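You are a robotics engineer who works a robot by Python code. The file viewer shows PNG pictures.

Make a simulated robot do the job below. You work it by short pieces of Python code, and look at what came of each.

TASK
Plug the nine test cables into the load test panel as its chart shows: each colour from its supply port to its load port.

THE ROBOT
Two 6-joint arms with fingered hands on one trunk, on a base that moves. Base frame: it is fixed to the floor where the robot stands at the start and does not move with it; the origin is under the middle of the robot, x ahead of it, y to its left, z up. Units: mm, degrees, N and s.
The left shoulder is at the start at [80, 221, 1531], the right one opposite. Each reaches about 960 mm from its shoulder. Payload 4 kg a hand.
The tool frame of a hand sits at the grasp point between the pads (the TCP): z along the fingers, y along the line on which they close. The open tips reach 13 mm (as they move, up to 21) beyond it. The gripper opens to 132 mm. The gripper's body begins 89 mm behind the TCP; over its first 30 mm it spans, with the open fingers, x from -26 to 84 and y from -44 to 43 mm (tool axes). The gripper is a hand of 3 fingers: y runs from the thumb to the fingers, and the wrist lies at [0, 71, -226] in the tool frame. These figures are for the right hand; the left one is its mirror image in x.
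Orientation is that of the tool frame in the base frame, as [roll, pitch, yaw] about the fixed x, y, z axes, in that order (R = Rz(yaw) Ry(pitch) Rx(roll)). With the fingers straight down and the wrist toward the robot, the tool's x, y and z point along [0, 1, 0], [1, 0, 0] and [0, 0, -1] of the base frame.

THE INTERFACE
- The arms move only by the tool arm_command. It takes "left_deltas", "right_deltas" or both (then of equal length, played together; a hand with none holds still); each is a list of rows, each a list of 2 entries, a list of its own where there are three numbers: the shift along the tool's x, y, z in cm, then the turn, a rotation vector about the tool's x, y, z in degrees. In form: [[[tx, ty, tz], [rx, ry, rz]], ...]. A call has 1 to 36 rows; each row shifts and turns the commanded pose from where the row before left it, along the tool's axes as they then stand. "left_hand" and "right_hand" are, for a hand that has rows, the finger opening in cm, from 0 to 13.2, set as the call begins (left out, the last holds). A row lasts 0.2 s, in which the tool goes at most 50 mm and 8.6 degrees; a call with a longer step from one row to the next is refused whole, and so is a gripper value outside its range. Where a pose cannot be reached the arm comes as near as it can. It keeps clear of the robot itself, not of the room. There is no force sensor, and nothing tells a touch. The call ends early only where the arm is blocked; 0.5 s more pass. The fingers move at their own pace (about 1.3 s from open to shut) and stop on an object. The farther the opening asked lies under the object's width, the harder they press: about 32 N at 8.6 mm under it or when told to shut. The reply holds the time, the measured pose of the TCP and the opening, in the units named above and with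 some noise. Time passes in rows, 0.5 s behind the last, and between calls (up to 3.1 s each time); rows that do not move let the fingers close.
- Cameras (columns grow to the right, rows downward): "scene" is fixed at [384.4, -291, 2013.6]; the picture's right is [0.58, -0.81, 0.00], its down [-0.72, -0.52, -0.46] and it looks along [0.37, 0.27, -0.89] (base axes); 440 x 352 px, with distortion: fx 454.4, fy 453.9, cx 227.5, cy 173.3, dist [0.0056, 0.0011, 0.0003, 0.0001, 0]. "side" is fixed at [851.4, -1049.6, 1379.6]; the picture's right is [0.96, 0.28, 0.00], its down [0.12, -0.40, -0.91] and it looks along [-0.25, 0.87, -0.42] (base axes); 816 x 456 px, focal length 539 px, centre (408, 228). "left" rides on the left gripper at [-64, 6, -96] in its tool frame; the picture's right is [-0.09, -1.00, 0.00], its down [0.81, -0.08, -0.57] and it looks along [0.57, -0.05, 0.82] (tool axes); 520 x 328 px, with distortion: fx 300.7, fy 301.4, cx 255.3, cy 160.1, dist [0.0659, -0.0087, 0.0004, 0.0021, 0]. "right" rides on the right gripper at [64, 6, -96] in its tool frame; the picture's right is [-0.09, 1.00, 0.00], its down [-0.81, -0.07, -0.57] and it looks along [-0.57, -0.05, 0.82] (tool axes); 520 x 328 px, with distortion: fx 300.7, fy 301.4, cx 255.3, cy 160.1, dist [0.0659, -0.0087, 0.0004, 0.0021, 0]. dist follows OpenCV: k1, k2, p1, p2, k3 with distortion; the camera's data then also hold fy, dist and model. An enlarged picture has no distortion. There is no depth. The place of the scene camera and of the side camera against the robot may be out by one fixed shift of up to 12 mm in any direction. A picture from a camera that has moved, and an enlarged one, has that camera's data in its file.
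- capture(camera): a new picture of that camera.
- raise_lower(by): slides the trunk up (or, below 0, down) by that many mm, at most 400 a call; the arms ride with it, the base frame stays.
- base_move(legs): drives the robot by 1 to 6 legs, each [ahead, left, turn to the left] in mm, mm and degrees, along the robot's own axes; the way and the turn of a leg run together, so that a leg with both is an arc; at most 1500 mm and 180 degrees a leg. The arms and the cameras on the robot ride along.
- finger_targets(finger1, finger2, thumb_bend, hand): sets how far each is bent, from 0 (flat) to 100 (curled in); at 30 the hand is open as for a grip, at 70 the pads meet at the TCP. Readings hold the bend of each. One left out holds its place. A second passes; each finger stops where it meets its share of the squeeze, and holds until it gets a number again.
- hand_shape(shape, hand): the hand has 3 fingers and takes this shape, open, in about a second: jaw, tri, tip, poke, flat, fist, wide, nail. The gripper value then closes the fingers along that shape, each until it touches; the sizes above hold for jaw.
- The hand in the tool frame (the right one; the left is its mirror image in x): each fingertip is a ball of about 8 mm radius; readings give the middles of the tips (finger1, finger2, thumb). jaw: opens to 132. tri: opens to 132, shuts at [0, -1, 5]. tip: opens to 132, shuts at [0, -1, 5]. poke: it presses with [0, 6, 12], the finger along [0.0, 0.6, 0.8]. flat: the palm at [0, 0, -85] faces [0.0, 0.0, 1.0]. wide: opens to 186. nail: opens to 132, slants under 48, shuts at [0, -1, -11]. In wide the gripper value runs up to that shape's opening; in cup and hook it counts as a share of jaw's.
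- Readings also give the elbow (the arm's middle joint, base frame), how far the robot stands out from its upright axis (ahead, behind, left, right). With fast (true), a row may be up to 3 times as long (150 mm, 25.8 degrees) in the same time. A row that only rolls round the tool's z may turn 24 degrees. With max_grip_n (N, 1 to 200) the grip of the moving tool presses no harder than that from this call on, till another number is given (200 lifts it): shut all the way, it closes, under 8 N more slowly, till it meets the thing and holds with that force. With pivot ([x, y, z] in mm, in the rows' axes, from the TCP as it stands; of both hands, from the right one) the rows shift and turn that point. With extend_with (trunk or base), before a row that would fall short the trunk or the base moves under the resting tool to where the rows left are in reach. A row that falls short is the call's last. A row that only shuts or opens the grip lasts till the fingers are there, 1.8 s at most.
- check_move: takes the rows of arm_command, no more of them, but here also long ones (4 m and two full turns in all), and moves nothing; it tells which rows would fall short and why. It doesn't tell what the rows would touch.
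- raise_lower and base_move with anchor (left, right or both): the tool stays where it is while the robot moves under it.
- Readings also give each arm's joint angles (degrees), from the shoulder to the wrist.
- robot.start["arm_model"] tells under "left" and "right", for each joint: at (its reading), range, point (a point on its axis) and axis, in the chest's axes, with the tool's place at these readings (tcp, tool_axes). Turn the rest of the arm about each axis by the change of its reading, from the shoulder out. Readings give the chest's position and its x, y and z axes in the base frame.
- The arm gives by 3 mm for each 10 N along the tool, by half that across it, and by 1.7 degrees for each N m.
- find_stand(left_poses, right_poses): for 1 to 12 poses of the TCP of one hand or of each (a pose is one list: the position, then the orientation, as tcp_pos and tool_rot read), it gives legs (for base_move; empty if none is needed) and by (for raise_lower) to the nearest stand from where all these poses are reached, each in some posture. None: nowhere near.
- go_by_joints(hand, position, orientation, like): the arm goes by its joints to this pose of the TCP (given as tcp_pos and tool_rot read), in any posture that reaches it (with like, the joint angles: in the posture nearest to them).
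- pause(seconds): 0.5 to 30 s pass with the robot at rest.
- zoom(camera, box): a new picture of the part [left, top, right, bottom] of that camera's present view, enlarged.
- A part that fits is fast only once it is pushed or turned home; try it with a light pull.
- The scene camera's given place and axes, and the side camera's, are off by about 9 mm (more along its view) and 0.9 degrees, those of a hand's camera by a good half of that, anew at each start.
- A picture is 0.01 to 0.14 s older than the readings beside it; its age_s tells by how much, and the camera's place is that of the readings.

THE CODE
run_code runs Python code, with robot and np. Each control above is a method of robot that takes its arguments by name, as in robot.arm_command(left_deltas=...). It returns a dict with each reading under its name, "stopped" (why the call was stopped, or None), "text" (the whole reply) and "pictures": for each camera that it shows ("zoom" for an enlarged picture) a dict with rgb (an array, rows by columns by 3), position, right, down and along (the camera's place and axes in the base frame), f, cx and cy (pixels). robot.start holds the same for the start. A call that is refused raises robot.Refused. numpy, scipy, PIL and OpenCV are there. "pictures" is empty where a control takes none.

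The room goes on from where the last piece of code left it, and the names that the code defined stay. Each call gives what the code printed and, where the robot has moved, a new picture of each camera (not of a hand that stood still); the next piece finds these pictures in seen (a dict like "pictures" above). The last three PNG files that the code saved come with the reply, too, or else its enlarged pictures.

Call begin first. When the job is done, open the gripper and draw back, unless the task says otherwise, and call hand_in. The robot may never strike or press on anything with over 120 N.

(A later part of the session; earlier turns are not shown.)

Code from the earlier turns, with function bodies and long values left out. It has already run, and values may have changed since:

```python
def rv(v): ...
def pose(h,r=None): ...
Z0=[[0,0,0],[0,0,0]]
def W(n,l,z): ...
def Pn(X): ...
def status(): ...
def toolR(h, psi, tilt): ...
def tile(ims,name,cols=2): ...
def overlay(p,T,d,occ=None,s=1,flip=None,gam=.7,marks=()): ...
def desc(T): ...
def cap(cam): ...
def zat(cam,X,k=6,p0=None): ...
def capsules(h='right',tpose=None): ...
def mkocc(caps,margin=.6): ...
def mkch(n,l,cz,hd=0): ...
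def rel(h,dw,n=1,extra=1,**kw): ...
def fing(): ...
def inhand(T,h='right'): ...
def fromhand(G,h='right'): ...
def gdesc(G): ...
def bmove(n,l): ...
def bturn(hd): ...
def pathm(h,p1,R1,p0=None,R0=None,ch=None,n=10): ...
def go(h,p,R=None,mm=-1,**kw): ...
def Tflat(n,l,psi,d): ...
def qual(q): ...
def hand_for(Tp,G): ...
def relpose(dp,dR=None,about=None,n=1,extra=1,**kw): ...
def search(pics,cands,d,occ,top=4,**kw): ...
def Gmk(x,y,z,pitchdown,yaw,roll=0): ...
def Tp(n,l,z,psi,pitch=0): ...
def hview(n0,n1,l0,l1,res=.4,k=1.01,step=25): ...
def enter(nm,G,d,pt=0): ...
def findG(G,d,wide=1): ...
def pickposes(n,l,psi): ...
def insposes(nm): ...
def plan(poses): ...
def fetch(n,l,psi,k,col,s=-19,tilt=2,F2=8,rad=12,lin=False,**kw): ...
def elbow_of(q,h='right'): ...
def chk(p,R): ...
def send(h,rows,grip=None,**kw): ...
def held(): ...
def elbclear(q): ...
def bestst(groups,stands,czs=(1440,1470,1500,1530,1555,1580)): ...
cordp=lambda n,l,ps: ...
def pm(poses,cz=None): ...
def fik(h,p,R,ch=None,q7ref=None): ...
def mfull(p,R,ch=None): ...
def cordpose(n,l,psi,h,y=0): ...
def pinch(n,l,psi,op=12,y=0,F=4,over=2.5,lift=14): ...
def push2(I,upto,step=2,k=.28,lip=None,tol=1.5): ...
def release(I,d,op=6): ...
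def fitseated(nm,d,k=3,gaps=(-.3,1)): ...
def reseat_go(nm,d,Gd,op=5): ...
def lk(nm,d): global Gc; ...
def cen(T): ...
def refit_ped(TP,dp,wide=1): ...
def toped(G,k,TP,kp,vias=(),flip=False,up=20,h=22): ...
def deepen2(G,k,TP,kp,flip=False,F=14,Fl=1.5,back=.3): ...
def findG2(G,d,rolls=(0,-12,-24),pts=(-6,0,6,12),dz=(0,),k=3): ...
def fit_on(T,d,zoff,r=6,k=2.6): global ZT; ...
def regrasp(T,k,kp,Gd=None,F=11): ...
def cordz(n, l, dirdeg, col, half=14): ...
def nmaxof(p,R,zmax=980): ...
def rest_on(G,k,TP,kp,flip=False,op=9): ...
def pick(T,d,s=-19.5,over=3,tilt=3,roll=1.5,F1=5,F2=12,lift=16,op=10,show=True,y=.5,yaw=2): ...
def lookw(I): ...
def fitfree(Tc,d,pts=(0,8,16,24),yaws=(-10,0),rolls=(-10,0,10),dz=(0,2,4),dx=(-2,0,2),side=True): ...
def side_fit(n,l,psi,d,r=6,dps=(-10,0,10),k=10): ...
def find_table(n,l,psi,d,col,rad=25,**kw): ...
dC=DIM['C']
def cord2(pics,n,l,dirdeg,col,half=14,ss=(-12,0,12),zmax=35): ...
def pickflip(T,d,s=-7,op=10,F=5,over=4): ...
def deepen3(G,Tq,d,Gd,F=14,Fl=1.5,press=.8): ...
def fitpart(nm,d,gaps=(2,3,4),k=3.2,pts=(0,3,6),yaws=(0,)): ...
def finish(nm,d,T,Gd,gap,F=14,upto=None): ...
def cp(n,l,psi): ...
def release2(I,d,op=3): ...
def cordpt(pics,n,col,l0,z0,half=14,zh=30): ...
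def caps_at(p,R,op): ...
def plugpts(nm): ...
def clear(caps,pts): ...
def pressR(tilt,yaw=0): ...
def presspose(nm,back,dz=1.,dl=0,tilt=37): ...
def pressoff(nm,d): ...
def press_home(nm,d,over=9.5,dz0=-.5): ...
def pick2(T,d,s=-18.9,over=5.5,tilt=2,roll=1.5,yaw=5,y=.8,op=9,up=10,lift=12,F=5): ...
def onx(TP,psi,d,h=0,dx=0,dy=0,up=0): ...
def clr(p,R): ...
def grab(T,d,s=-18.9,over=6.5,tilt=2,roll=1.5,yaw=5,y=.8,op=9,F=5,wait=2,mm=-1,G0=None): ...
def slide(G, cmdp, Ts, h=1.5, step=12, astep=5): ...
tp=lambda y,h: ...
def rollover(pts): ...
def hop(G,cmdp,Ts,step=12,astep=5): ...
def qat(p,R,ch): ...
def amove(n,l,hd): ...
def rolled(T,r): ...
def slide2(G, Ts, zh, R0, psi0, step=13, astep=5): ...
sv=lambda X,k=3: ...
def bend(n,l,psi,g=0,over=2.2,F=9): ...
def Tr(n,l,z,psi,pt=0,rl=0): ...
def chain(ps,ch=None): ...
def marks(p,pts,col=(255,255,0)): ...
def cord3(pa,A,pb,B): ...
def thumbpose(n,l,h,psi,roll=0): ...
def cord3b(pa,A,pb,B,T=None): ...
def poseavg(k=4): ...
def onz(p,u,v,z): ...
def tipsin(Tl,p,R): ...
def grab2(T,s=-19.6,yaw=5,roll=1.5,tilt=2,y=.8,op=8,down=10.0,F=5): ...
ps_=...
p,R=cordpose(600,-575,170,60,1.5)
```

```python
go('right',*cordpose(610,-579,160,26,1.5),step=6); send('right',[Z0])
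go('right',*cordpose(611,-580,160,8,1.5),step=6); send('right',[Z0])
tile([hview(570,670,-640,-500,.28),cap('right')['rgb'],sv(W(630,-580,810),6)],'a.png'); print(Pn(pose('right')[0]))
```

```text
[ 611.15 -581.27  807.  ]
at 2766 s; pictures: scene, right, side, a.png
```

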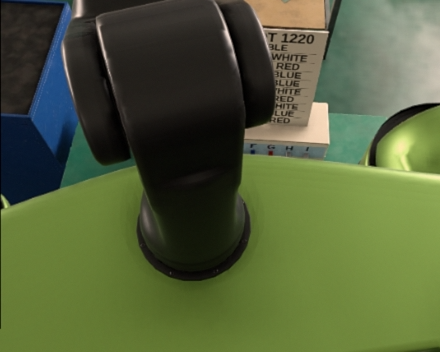

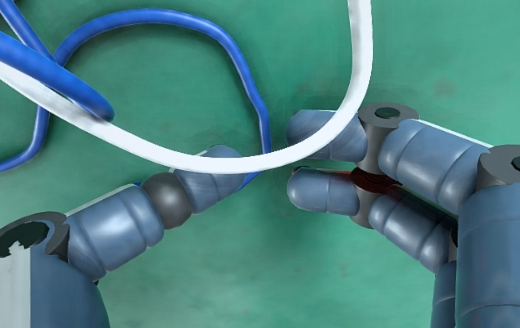

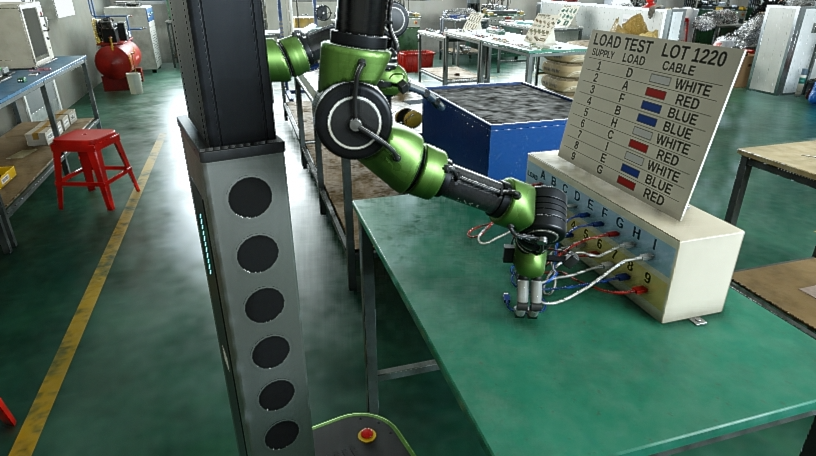

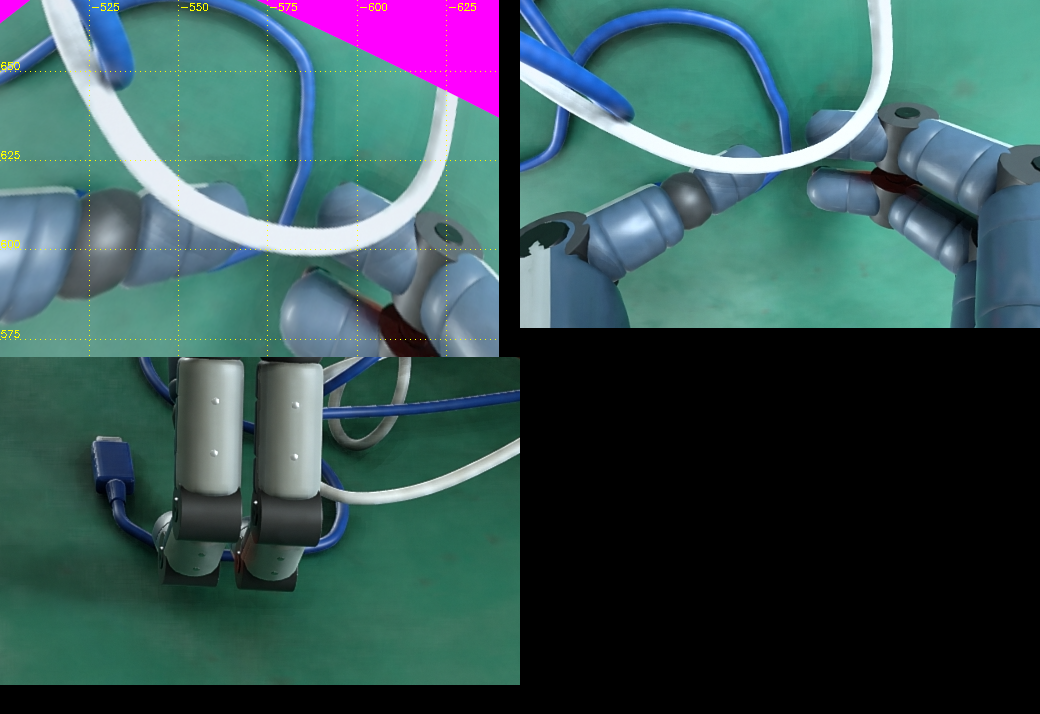

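```python
rel('right',[0,0,-11.3],n=3); print(Pn(pose('right')[0]),fing())
send('right',[Z0]*6,grip=0,max_grip_n=9); print(fing()); i0=cap('right')['rgb']
rel('right',[0,0,3],n=1,extra=0)
relpose(W(-45,15,0),rv([0,0,-12]),n=6); print(Pn(pose('right')[0]),fing())
tile([i0,cap('right')['rgb'],sv(W(600,-530,810),4.5)],'a.png')
```

```text
[ 610.62 -579.87  797.6 ] w 14.7 tips [[12.3, 14.8, -11.1], [-11.8, 14.5, -10.5], [-0.2, -15.1, -12.9]]
w 0.0 tips [[12.0, 3.6, -10.9], [-11.5, 2.8, -11.3], [-0.2, -5.8, -12.5]]
[ 564.75 -566.94  799.4 ] w 0.0 tips [[11.5, 3.2, -9.5], [-11.5, 2.8, -11.3], [-0.6, -5.7, -11.8]]
at 2772 s; pictures: scene, right, side, a.png
```

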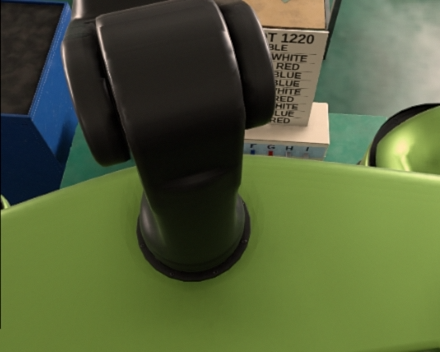

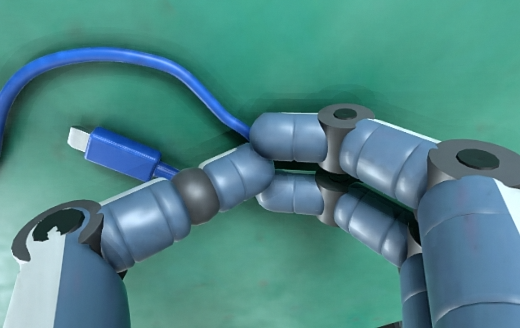

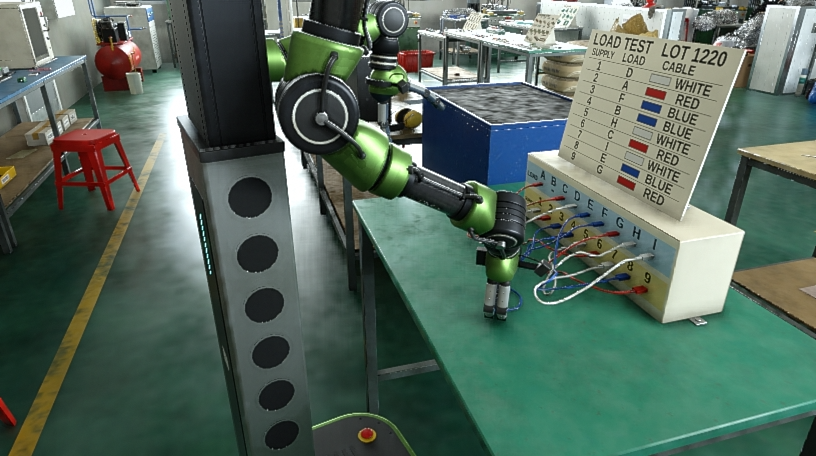

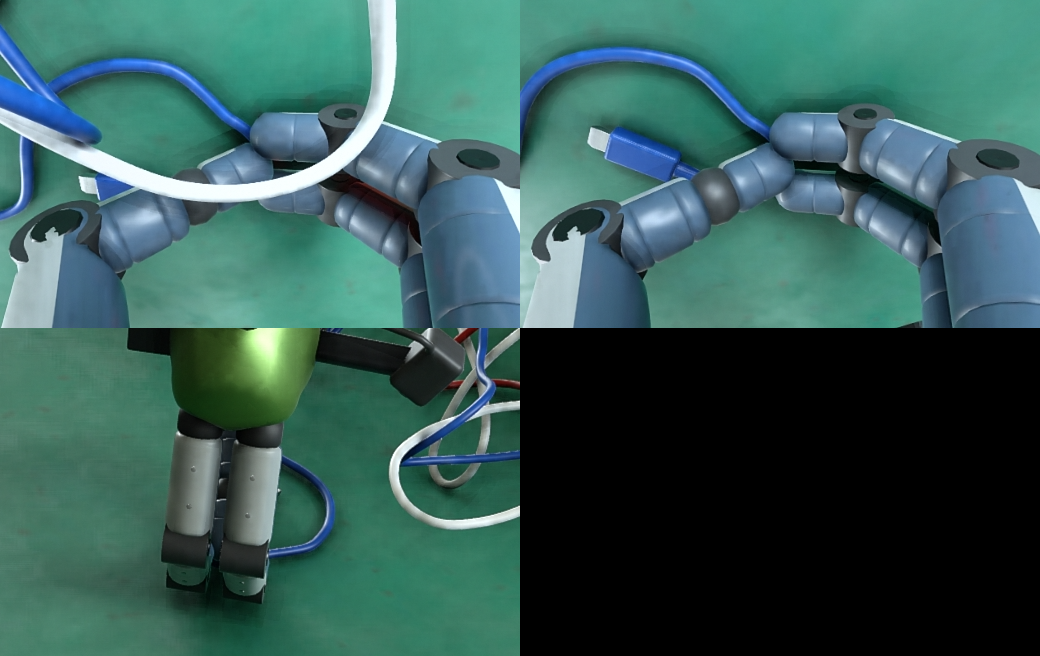

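```python
rel('right',[0,0,-1.5],n=1,extra=0)
send('right',[Z0]*2,grip=0,max_grip_n=1); send('right',[Z0]*2,grip=16,max_grip_n=200); rel('right',[0,0,28],n=3)
go('right',W(560,-520,865),toolR('right',180,2),step=14,astep=7.5,grip=45); send('right',[Z0]*2)
tile([hview(530,680,-600,-430,.33),sv(W(600,-510,803),4.5)],'a.png')
```

```text
at 2778 s; pictures: scene, right, side, a.png
```

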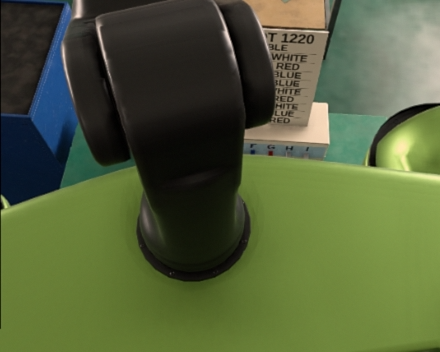

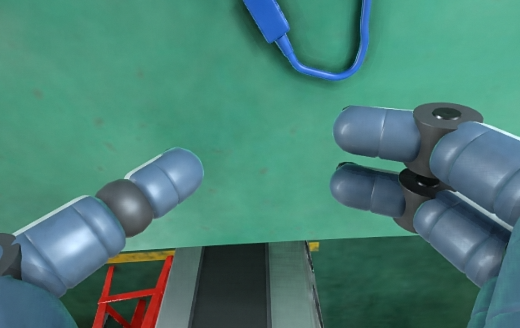

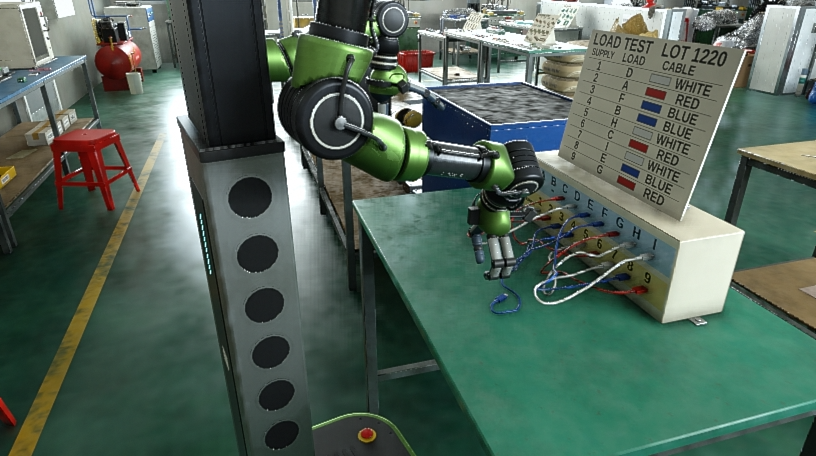

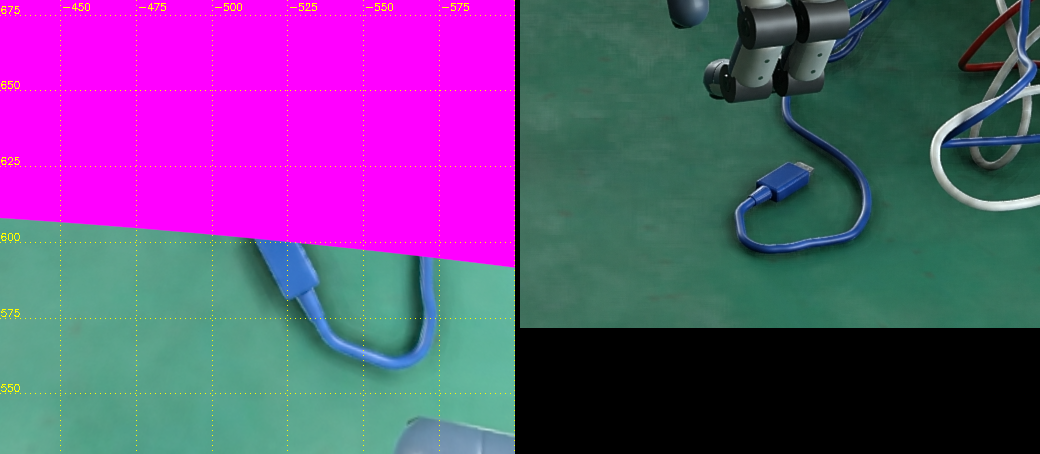

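```python
go('right',*cordpose(603,-570,182,24,1.5),step=10,grip=14,max_grip_n=200); send('right',[Z0]*2)
tile([hview(550,660,-610,-480,.26),cap('right')['rgb'],sv(W(610,-540,810),5)],'a.png'); print(qat(*pose('right'),None))
```

```text
(array([ 15., -14.,   0.,  83.,  41., -78.,  72.]), 13)
at 2780 s; pictures: scene, right, side, a.png
```

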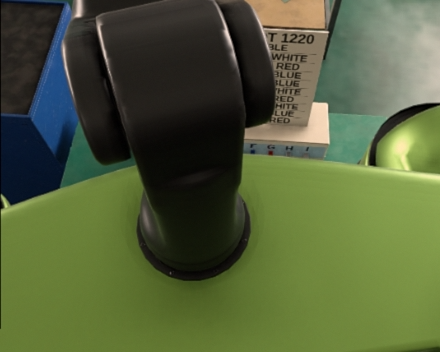

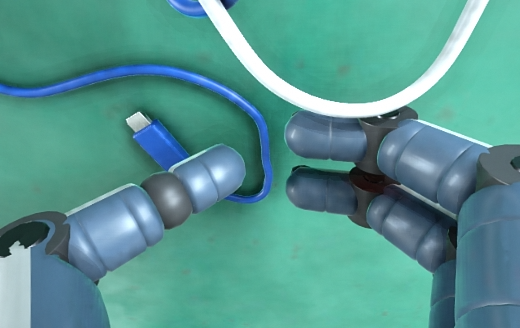

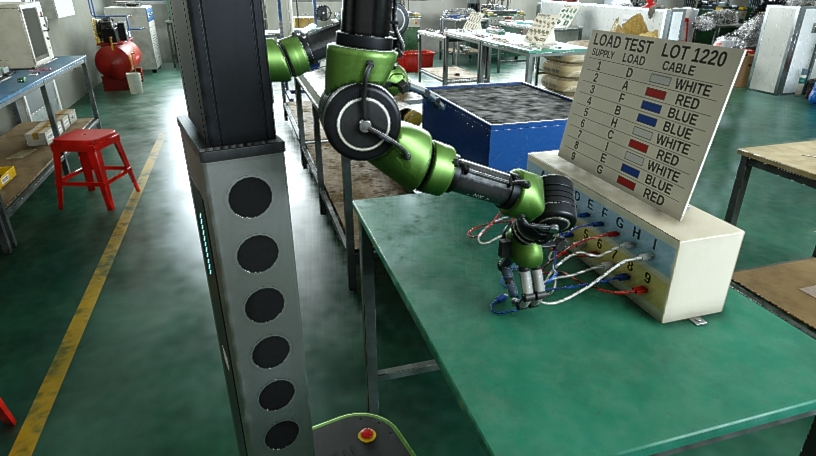

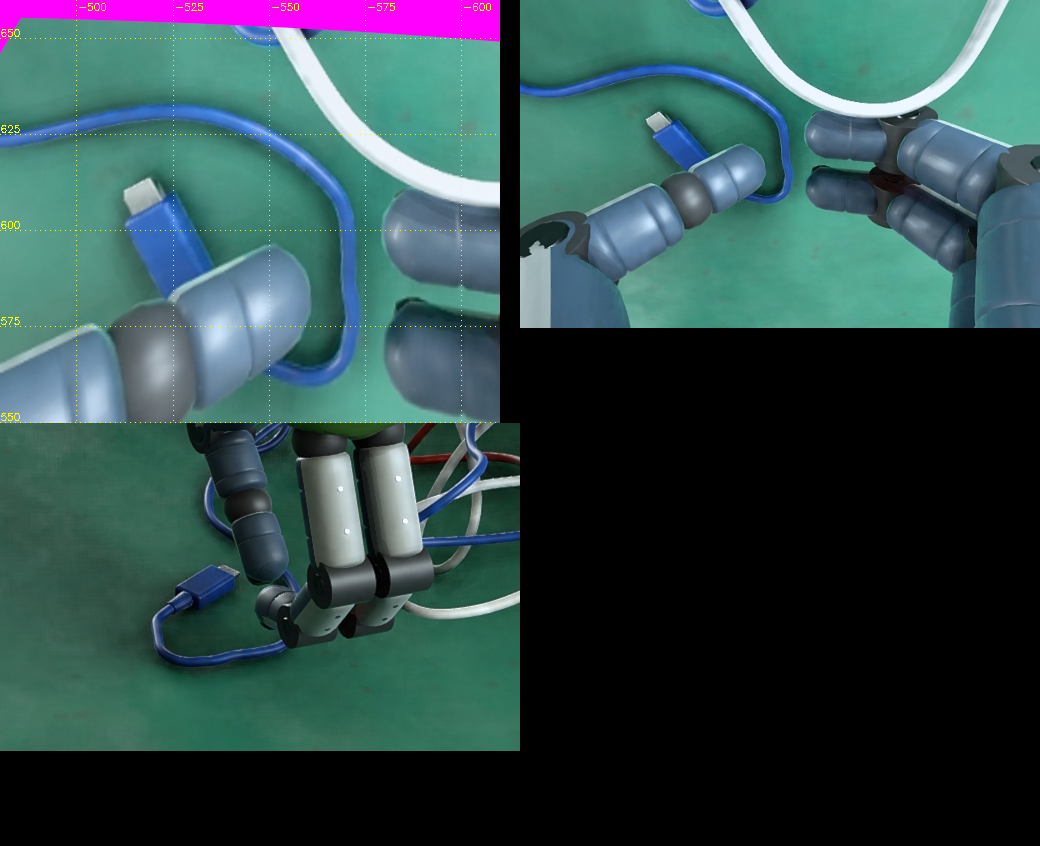

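```python
go('right',*cordpose(594,-570,180,8,1.5),step=6); send('right',[Z0]); z=pose('right')[0][2]
rel('right',[0,0,-(z-795.7)],n=3); print(Pn(pose('right')[0]),fing())
send('right',[Z0]*6,grip=0,max_grip_n=9); print(fing()); i0=cap('right')['rgb']
rel('right',[0,0,3],n=1,extra=0); relpose(W(-8,8,0),rv([0,0,-5]),n=3); i1=cap('right')['rgb']
rel('right',[0,0,-1.5],n=1,extra=0)
send('right',[Z0]*2,grip=0,max_grip_n=1); send('right',[Z0]*2,grip=16,max_grip_n=200); rel('right',[0,0,28],n=3)
go('right',W(600,-500,860),toolR('right',200,2),step=14,astep=7.5,grip=45); send('right',[Z0]*2)
tile([i0,i1,hview(540,660,-590,-450,.3),sv(W(600,-520,803),5)],'a.png')
```

```text
[ 590.99 -569.76  797.7 ] w 13.7 tips [[12.1, 14.9, -10.7], [-12.3, 14.5, -11.6], [-0.2, -15.9, -11.9]]
w 0.1 tips [[12.1, 3.7, -10.7], [-11.7, 3.0, -9.4], [0.8, -6.4, -12.4]]
at 2793 s; pictures: scene, right, side, a.png
```

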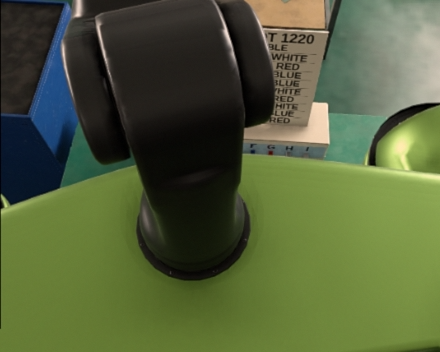

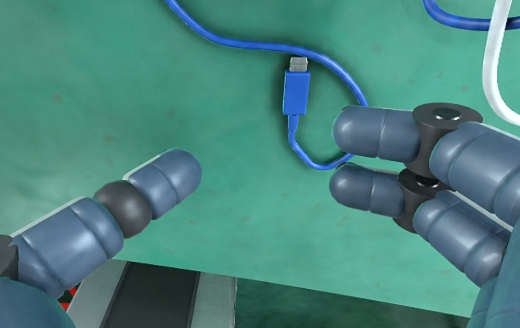

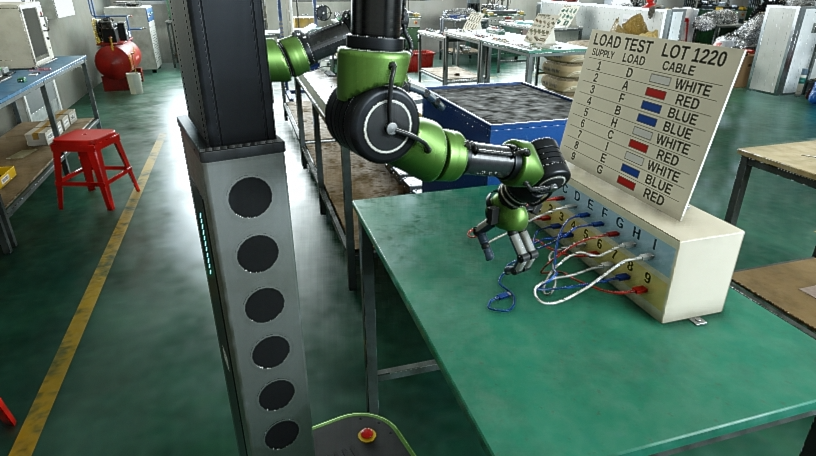

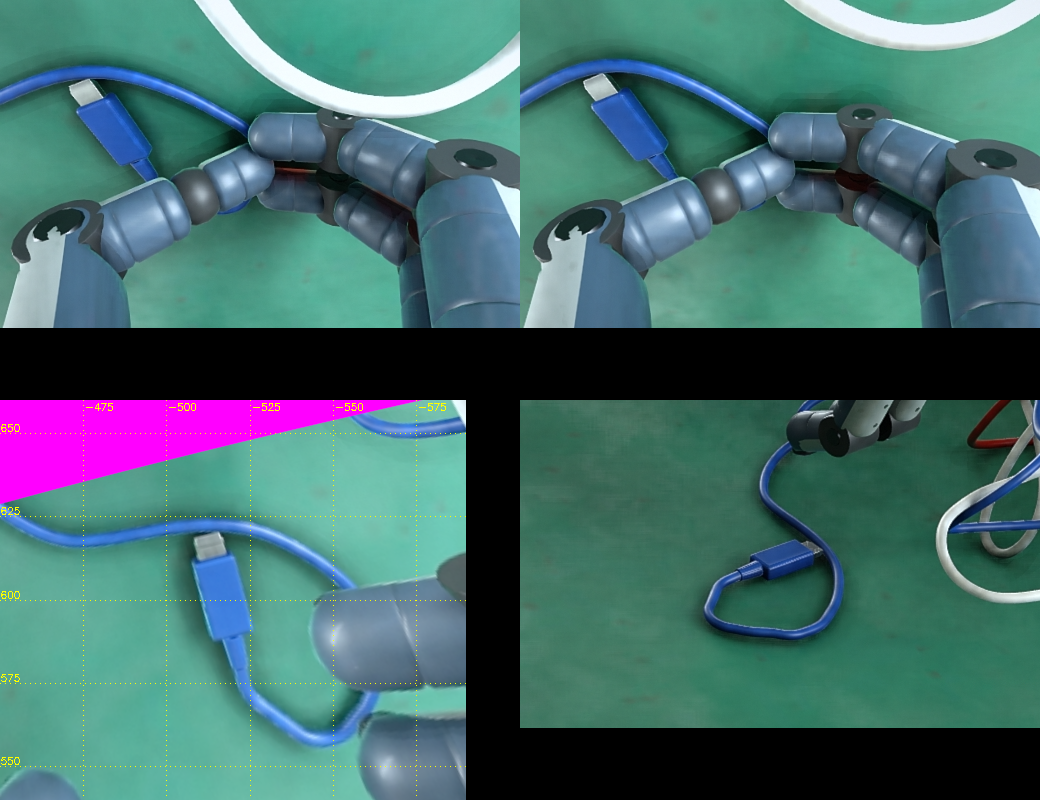

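```python
TB,q,i0=fit_on(Tflat(613,-514,13,dC),dC,0,r=4)
ps_=[(W(575,-500,850),toolR('right',-110,2)@rv([-6,0,0])),(W(570,-500,845),toolR('right',-50,2)@rv([-8,0,0])),(W(568,-515,840),toolR('right',10,2)@rv([-3,0,0])),cordpose(571,-526,35,30,1.5)]
print(chain(ps_))
send('right',[Z0],grip=14)
for p,R in ps_: go('right',p,R,step=22,astep=7.5)
send('right',[Z0]*2)
go('right',*cordpose(571,-526,35,16,1.5),step=8); send('right',[Z0])
TB,q,i0=fit_on(TB,dC,0,r=4)
tile([i0,hview(540,640,-580,-470,.24),cap('right')['rgb']],'a.png')
```

```text
on ped pos [ 613.33 -513.84  803.37] yaw 14.0 pitch(up+) -0.1 roll 0.1 [0.96] inhand [10.25 17.82 55.02] rot(roll,pitch,yaw in plug axes) [  3.28  -0.04 173.94]
[14, 7, 9, 24]
on ped pos [ 613.21 -514.79  803.31] yaw 14.2 pitch(up+) -0.3 roll 0.1 [0.93] inhand [-40.74 -17.96  11.06] rot(roll,pitch,yaw in plug axes) [  0.05   1.21 -21.04]
at 2804 s; pictures: scene, right, side, a.png
```

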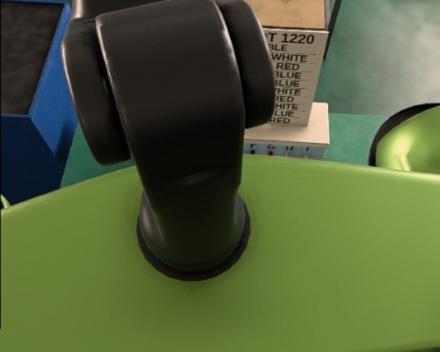

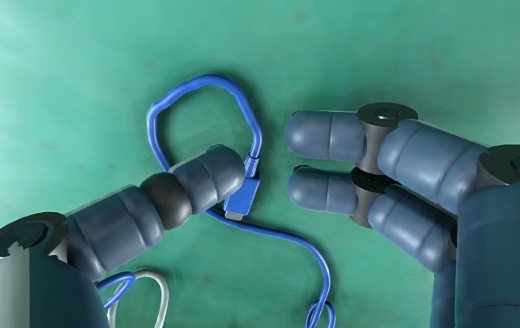

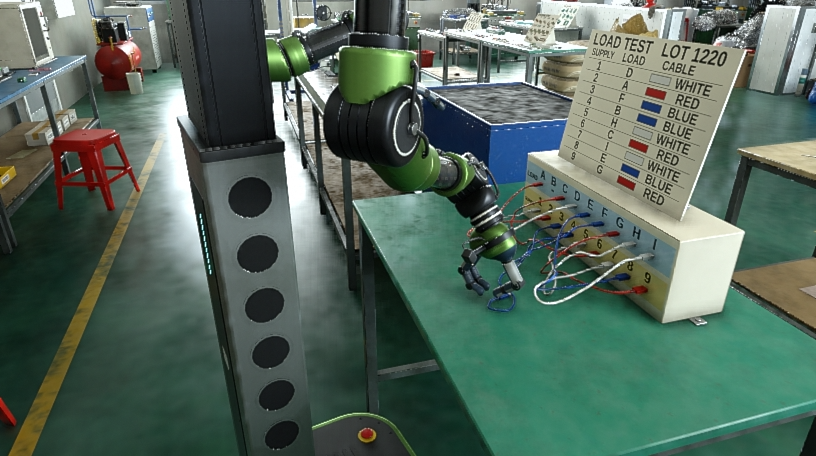

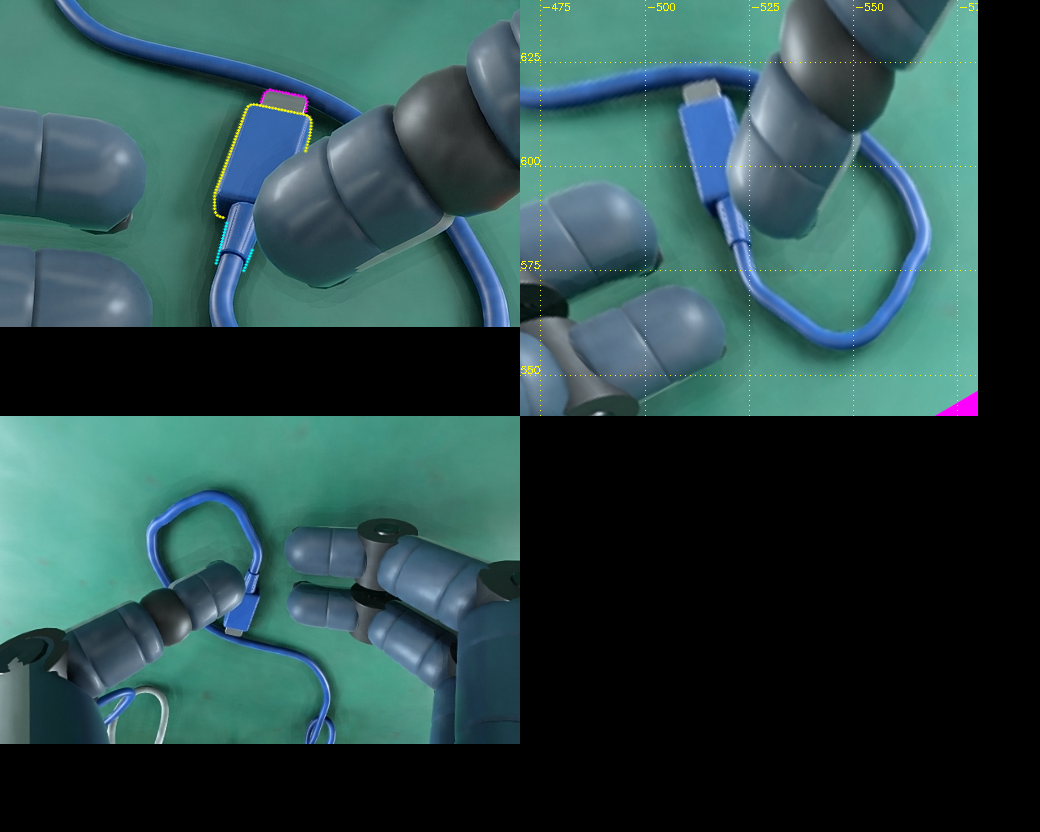

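```python
rel('right',[0,0,-19.3],n=5); print(Pn(pose('right')[0]),fing())
send('right',[Z0]*5,grip=0,max_grip_n=7); print(fing()); i0=cap('right')['rgb']
rel('right',[0,0,16],n=4); print(Pn(pose('right')[0]),fing())
def findN(G0):
    Tc=fromhand(G0); pc=zat('right',Tc[0]+Tc[1]@[-10,0,0],3); oc=mkocc(capsules())
    cands=[(Tc[0]+Tc[1]@[x,y,z],Tc[1]@rv([r_,pt_,yw])) for x in (-3,0,3) for y in (-4,-2,0,2,4) for z in (-3,0,3) for pt_ in (-7,0,7) for yw in (-7,0,7) for r_ in (-8,8)]
    T,_,q=search([pc],cands,dC,oc,top=8,prior=(.05,.02)); G_=inhand(T); print(desc(T),qual(q),gdesc(G_)); return G_,qual(q)[0],overlay(pc,T,dC,oc)
GN,q,i1=findN(Gmk(-38,-21,-1.6,4.9,-30,3))
tile([i0,i1,cap('right')['rgb'],sv(W(600,-520,805),7)],'a.png')
```

```text
[ 570.14 -526.49  798.  ] w 14.7 tips [[12.4, 15.4, -10.8], [-11.8, 15.4, -10.9], [0.3, -15.6, -13.5]]
w 0.1 tips [[12.5, 3.9, -10.7], [-12.4, 3.8, -11.4], [0.5, -6.7, -12.6]]
[ 569.9 -524.8  809.7] w 0.1 tips [[11.7, 4.1, -10.0], [-12.1, 3.1, -9.7], [0.5, -6.7, -12.6]]
pos [ 612.35 -522.52  809.99] yaw 3.1 pitch(up+) -9.9 roll 7.2 [1.0] inhand [-35.96 -22.67   0.36] rot(roll,pitch,yaw in plug axes) [  9.34   8.68 -32.81]
at 2809 s; pictures: scene, right, side, a.png
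```

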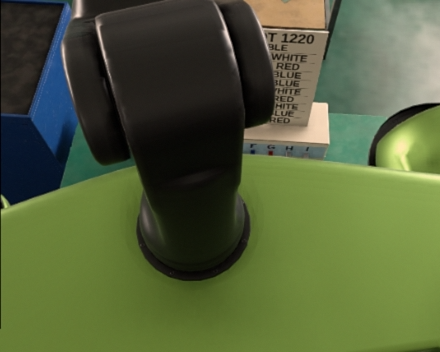

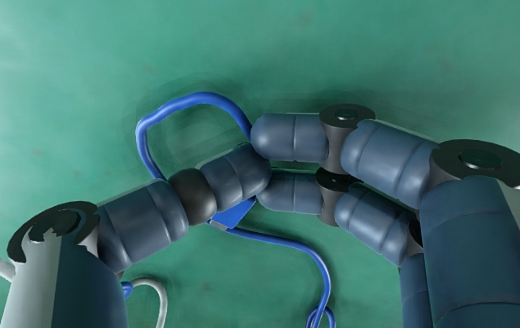

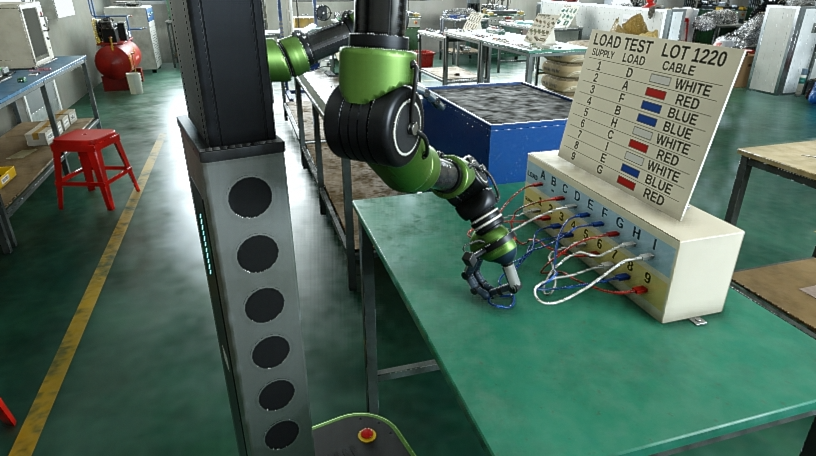

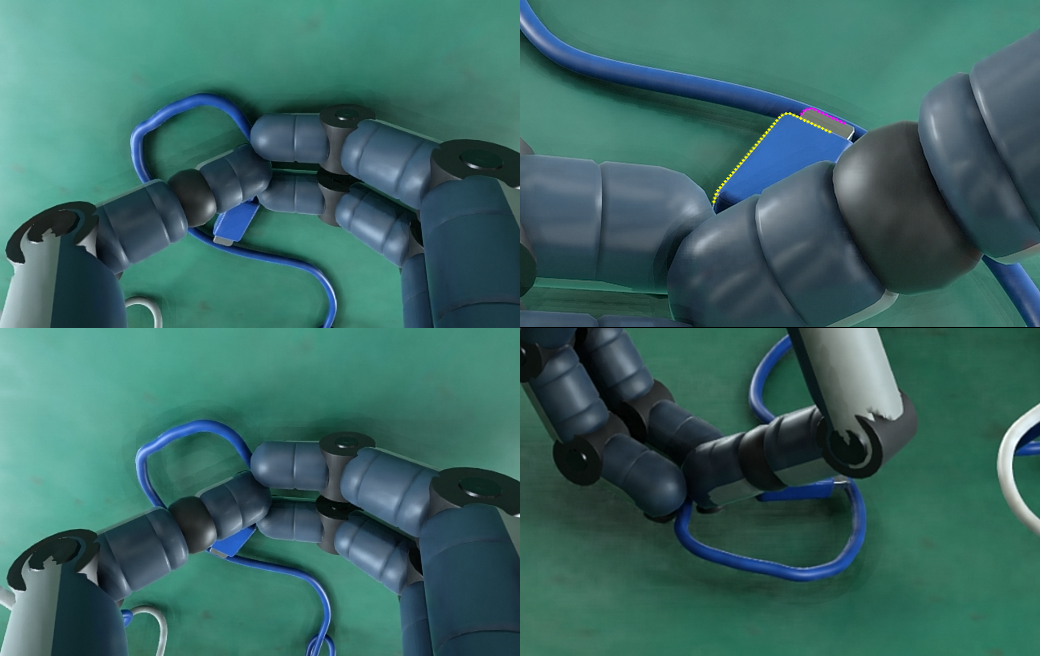

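```python
go('right',*hand_for(Tp(612,-522,822,3,6),GN),step=4,astep=3); send('right',[Z0])
GN,q,i1=findN(GN)
tile([i1,cap('right')['rgb'],sv(W(605,-520,812),7)],'a.png'); print(Pn(pose('right')[0]))
```

```text
pos [ 613.91 -520.99  820.76] yaw 3.0 pitch(up+) 6.2 roll -0.6 [1.0] inhand [-37.18 -22.64   1.99] rot(roll,pitch,yaw in plug axes) [  8.72   8.78 -32.72]
[ 571.81 -524.59  810.1 ]
at 2811 s; pictures: scene, right, side, a.png
```

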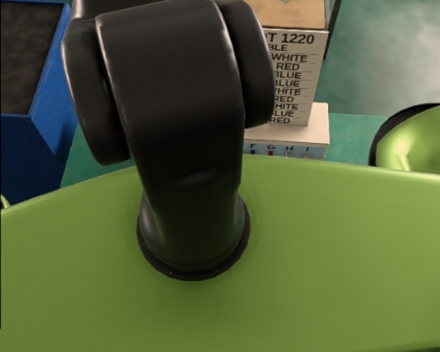

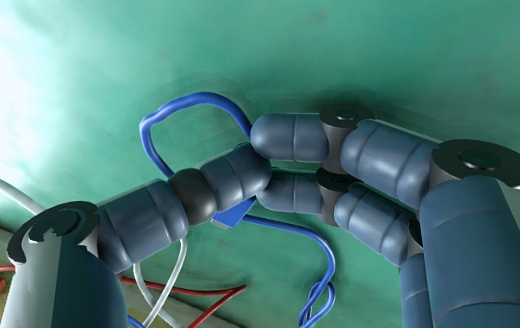

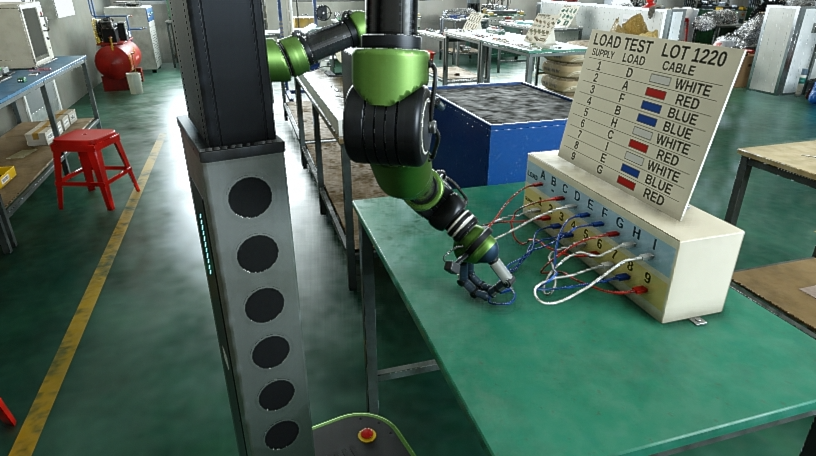

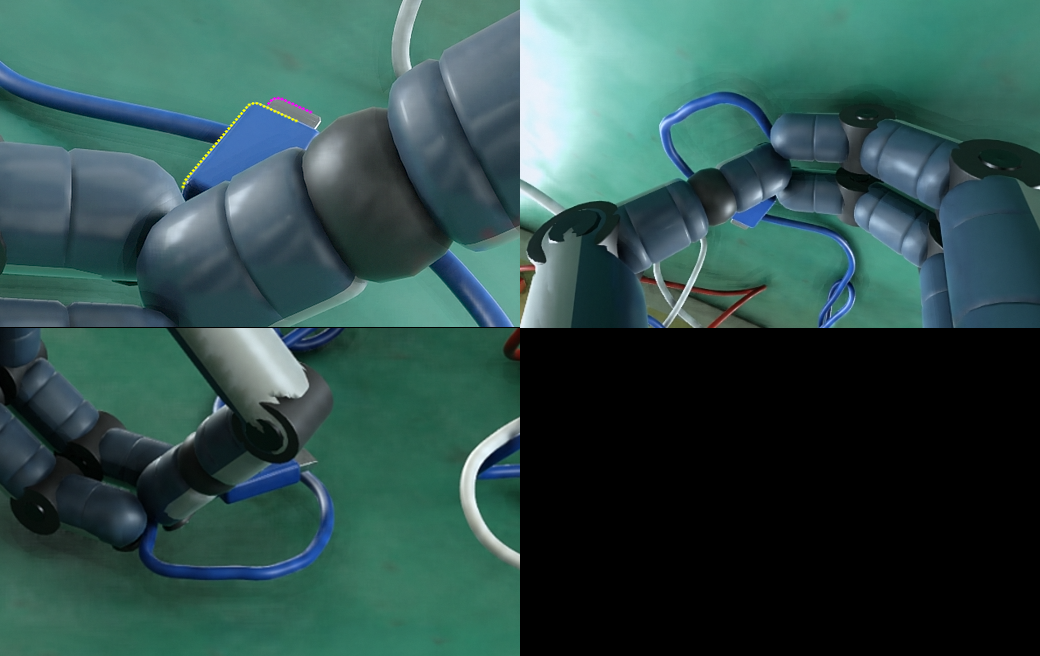

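```python
go('right',*hand_for(Tp(620,-521,812,3,4),GN),step=3,astep=3); send('right',[Z0]); i0=hview(570,670,-580,-460,.26)
go('right',*hand_for(Tp(638,-518,811,3,2),GN),step=4,astep=3); send('right',[Z0])
GN,q,i1=findG(GN,dC,.8); print(desc(fromhand(GN)),Pn(pose('right')[0]))
tile([i0,hview(570,670,-580,-460,.26),i1,sv(W(620,-520,807),8)],'a.png')
```

```text
inhand [-37.13 -25.28   2.4 ] rot(roll,pitch,yaw in plug axes) [  7.2    6.96 -37.28] [1.0] w 0.1 tips [[12.4, 4.3, -11.3], [-12.1, 3.1, -9.7], [0.3, -7.1, -12.4]]
pos [ 639.   -518.73  808.47] yaw -1.5 pitch(up+) 4.5 roll -0.1 [ 594.72 -520.11  800.7 ]
at 2815 s; pictures: scene, right, side, a.png
```

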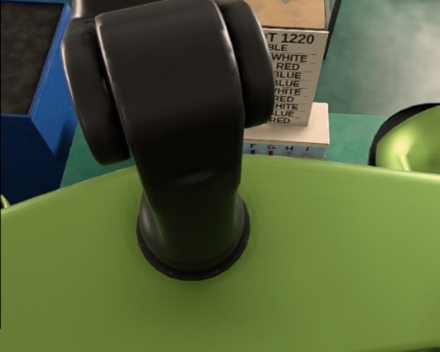

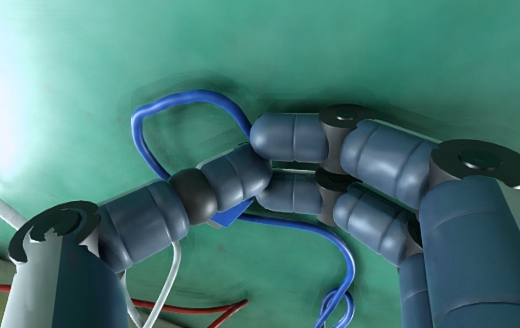

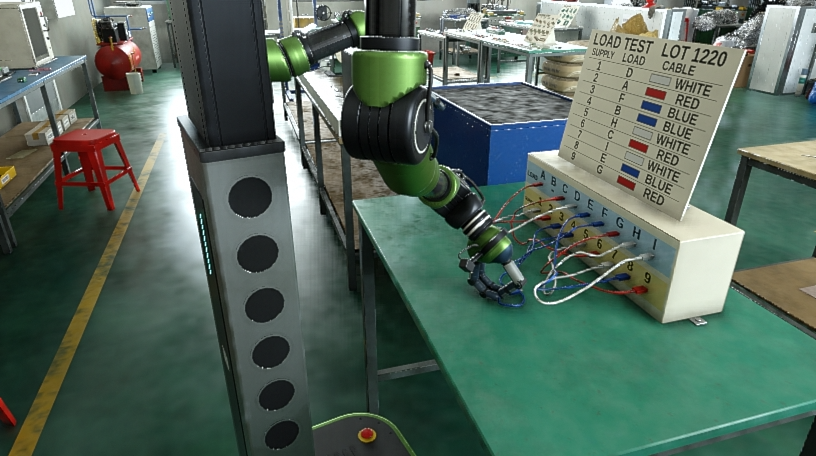

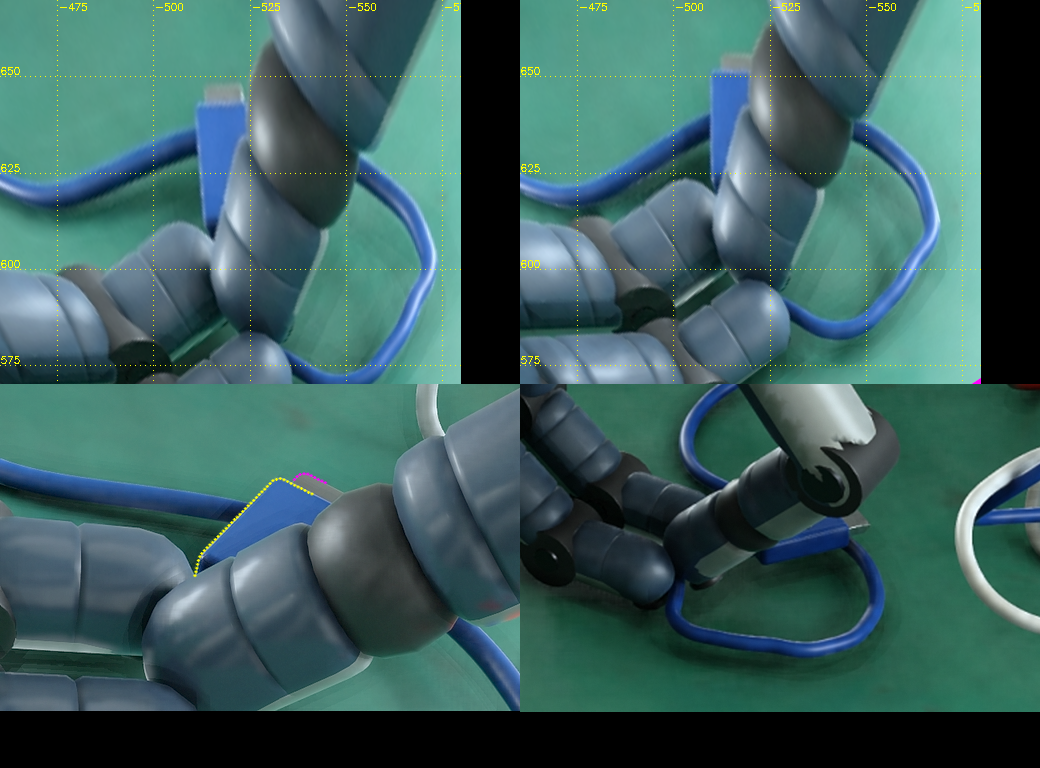

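```python
relpose(W(0,0,2),n=1,extra=0); relpose(W(12,-4,0),n=4,extra=0); relpose(W(0,0,-3),n=2)
i0=hview(580,680,-580,-460,.26)
send('right',[Z0]*2,grip=0,max_grip_n=1)
send('right',[Z0]*2,grip=6,max_grip_n=200); i1=hview(580,680,-580,-460,.26)
send('right',[Z0]*2,grip=14,max_grip_n=200); i2=hview(580,680,-580,-460,.26); print(Pn(pose('right')[0]))
tile([i0,i1,i2,sv(W(630,-520,807),8)],'a.png')
```

```text
[ 606.87 -524.45  801.1 ]
at 2821 s; pictures: scene, right, side, a.png
```

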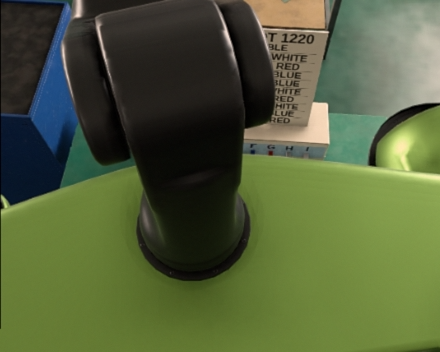

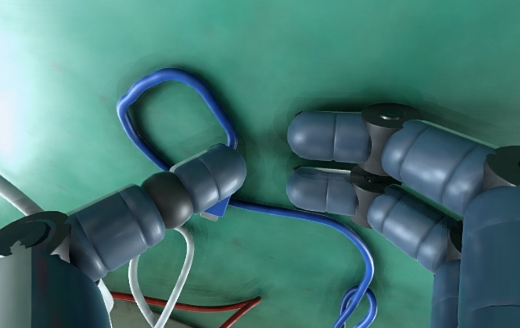

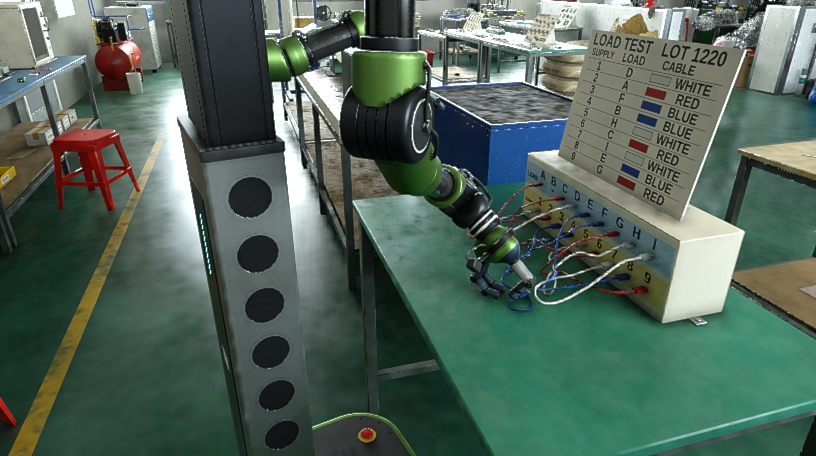

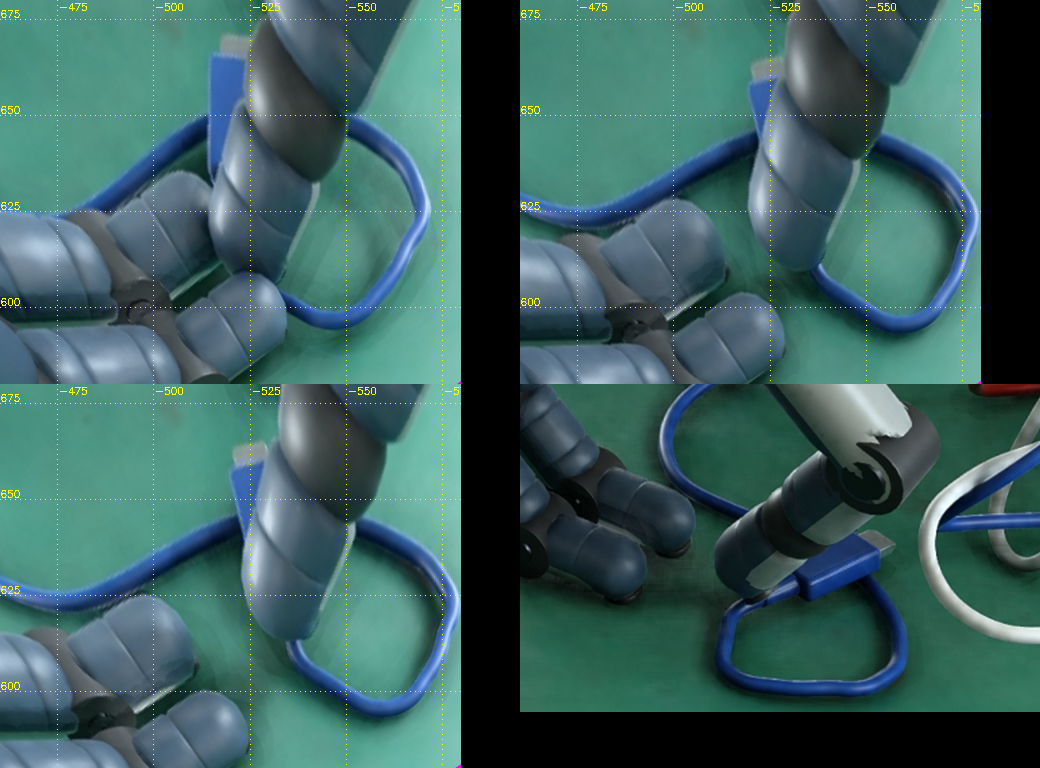

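```python
rel('right',[0,0,18],n=4)
go('right',W(622,-528,828),toolR('right',15,2),step=6,astep=4,grip=24); send('right',[Z0])
Tc=Tp(652,-527,808,10,7)
T,ims=fitfree(Tc,dC,pts=(-5,0,5),yaws=(-8,0,8),rolls=(-8,0,8),dz=(-1.5,0,1.5),dx=(-4,-2,0,2,4),side=True)
tile(ims+[hview(580,680,-590,-470,.24),cap('right')['rgb']],'a.png')
```

```text
hand pos [ 650.61 -526.59  806.52] yaw 13.5 pitch(up+) 6.2 roll 0.4 [0.98] inhand [-27.    -6.51  22.09] rot(roll,pitch,yaw in plug axes) [ 0.28 -4.31 -1.73]
side pos [ 649.58 -527.32  807.98] yaw 14.5 pitch(up+) 5.4 roll 4.2 [0.95] inhand [-25.86  -6.94  20.59] rot(roll,pitch,yaw in plug axes) [ 4.12 -3.51 -0.54]
at 2824 s; pictures: scene, right, side, a.png
```

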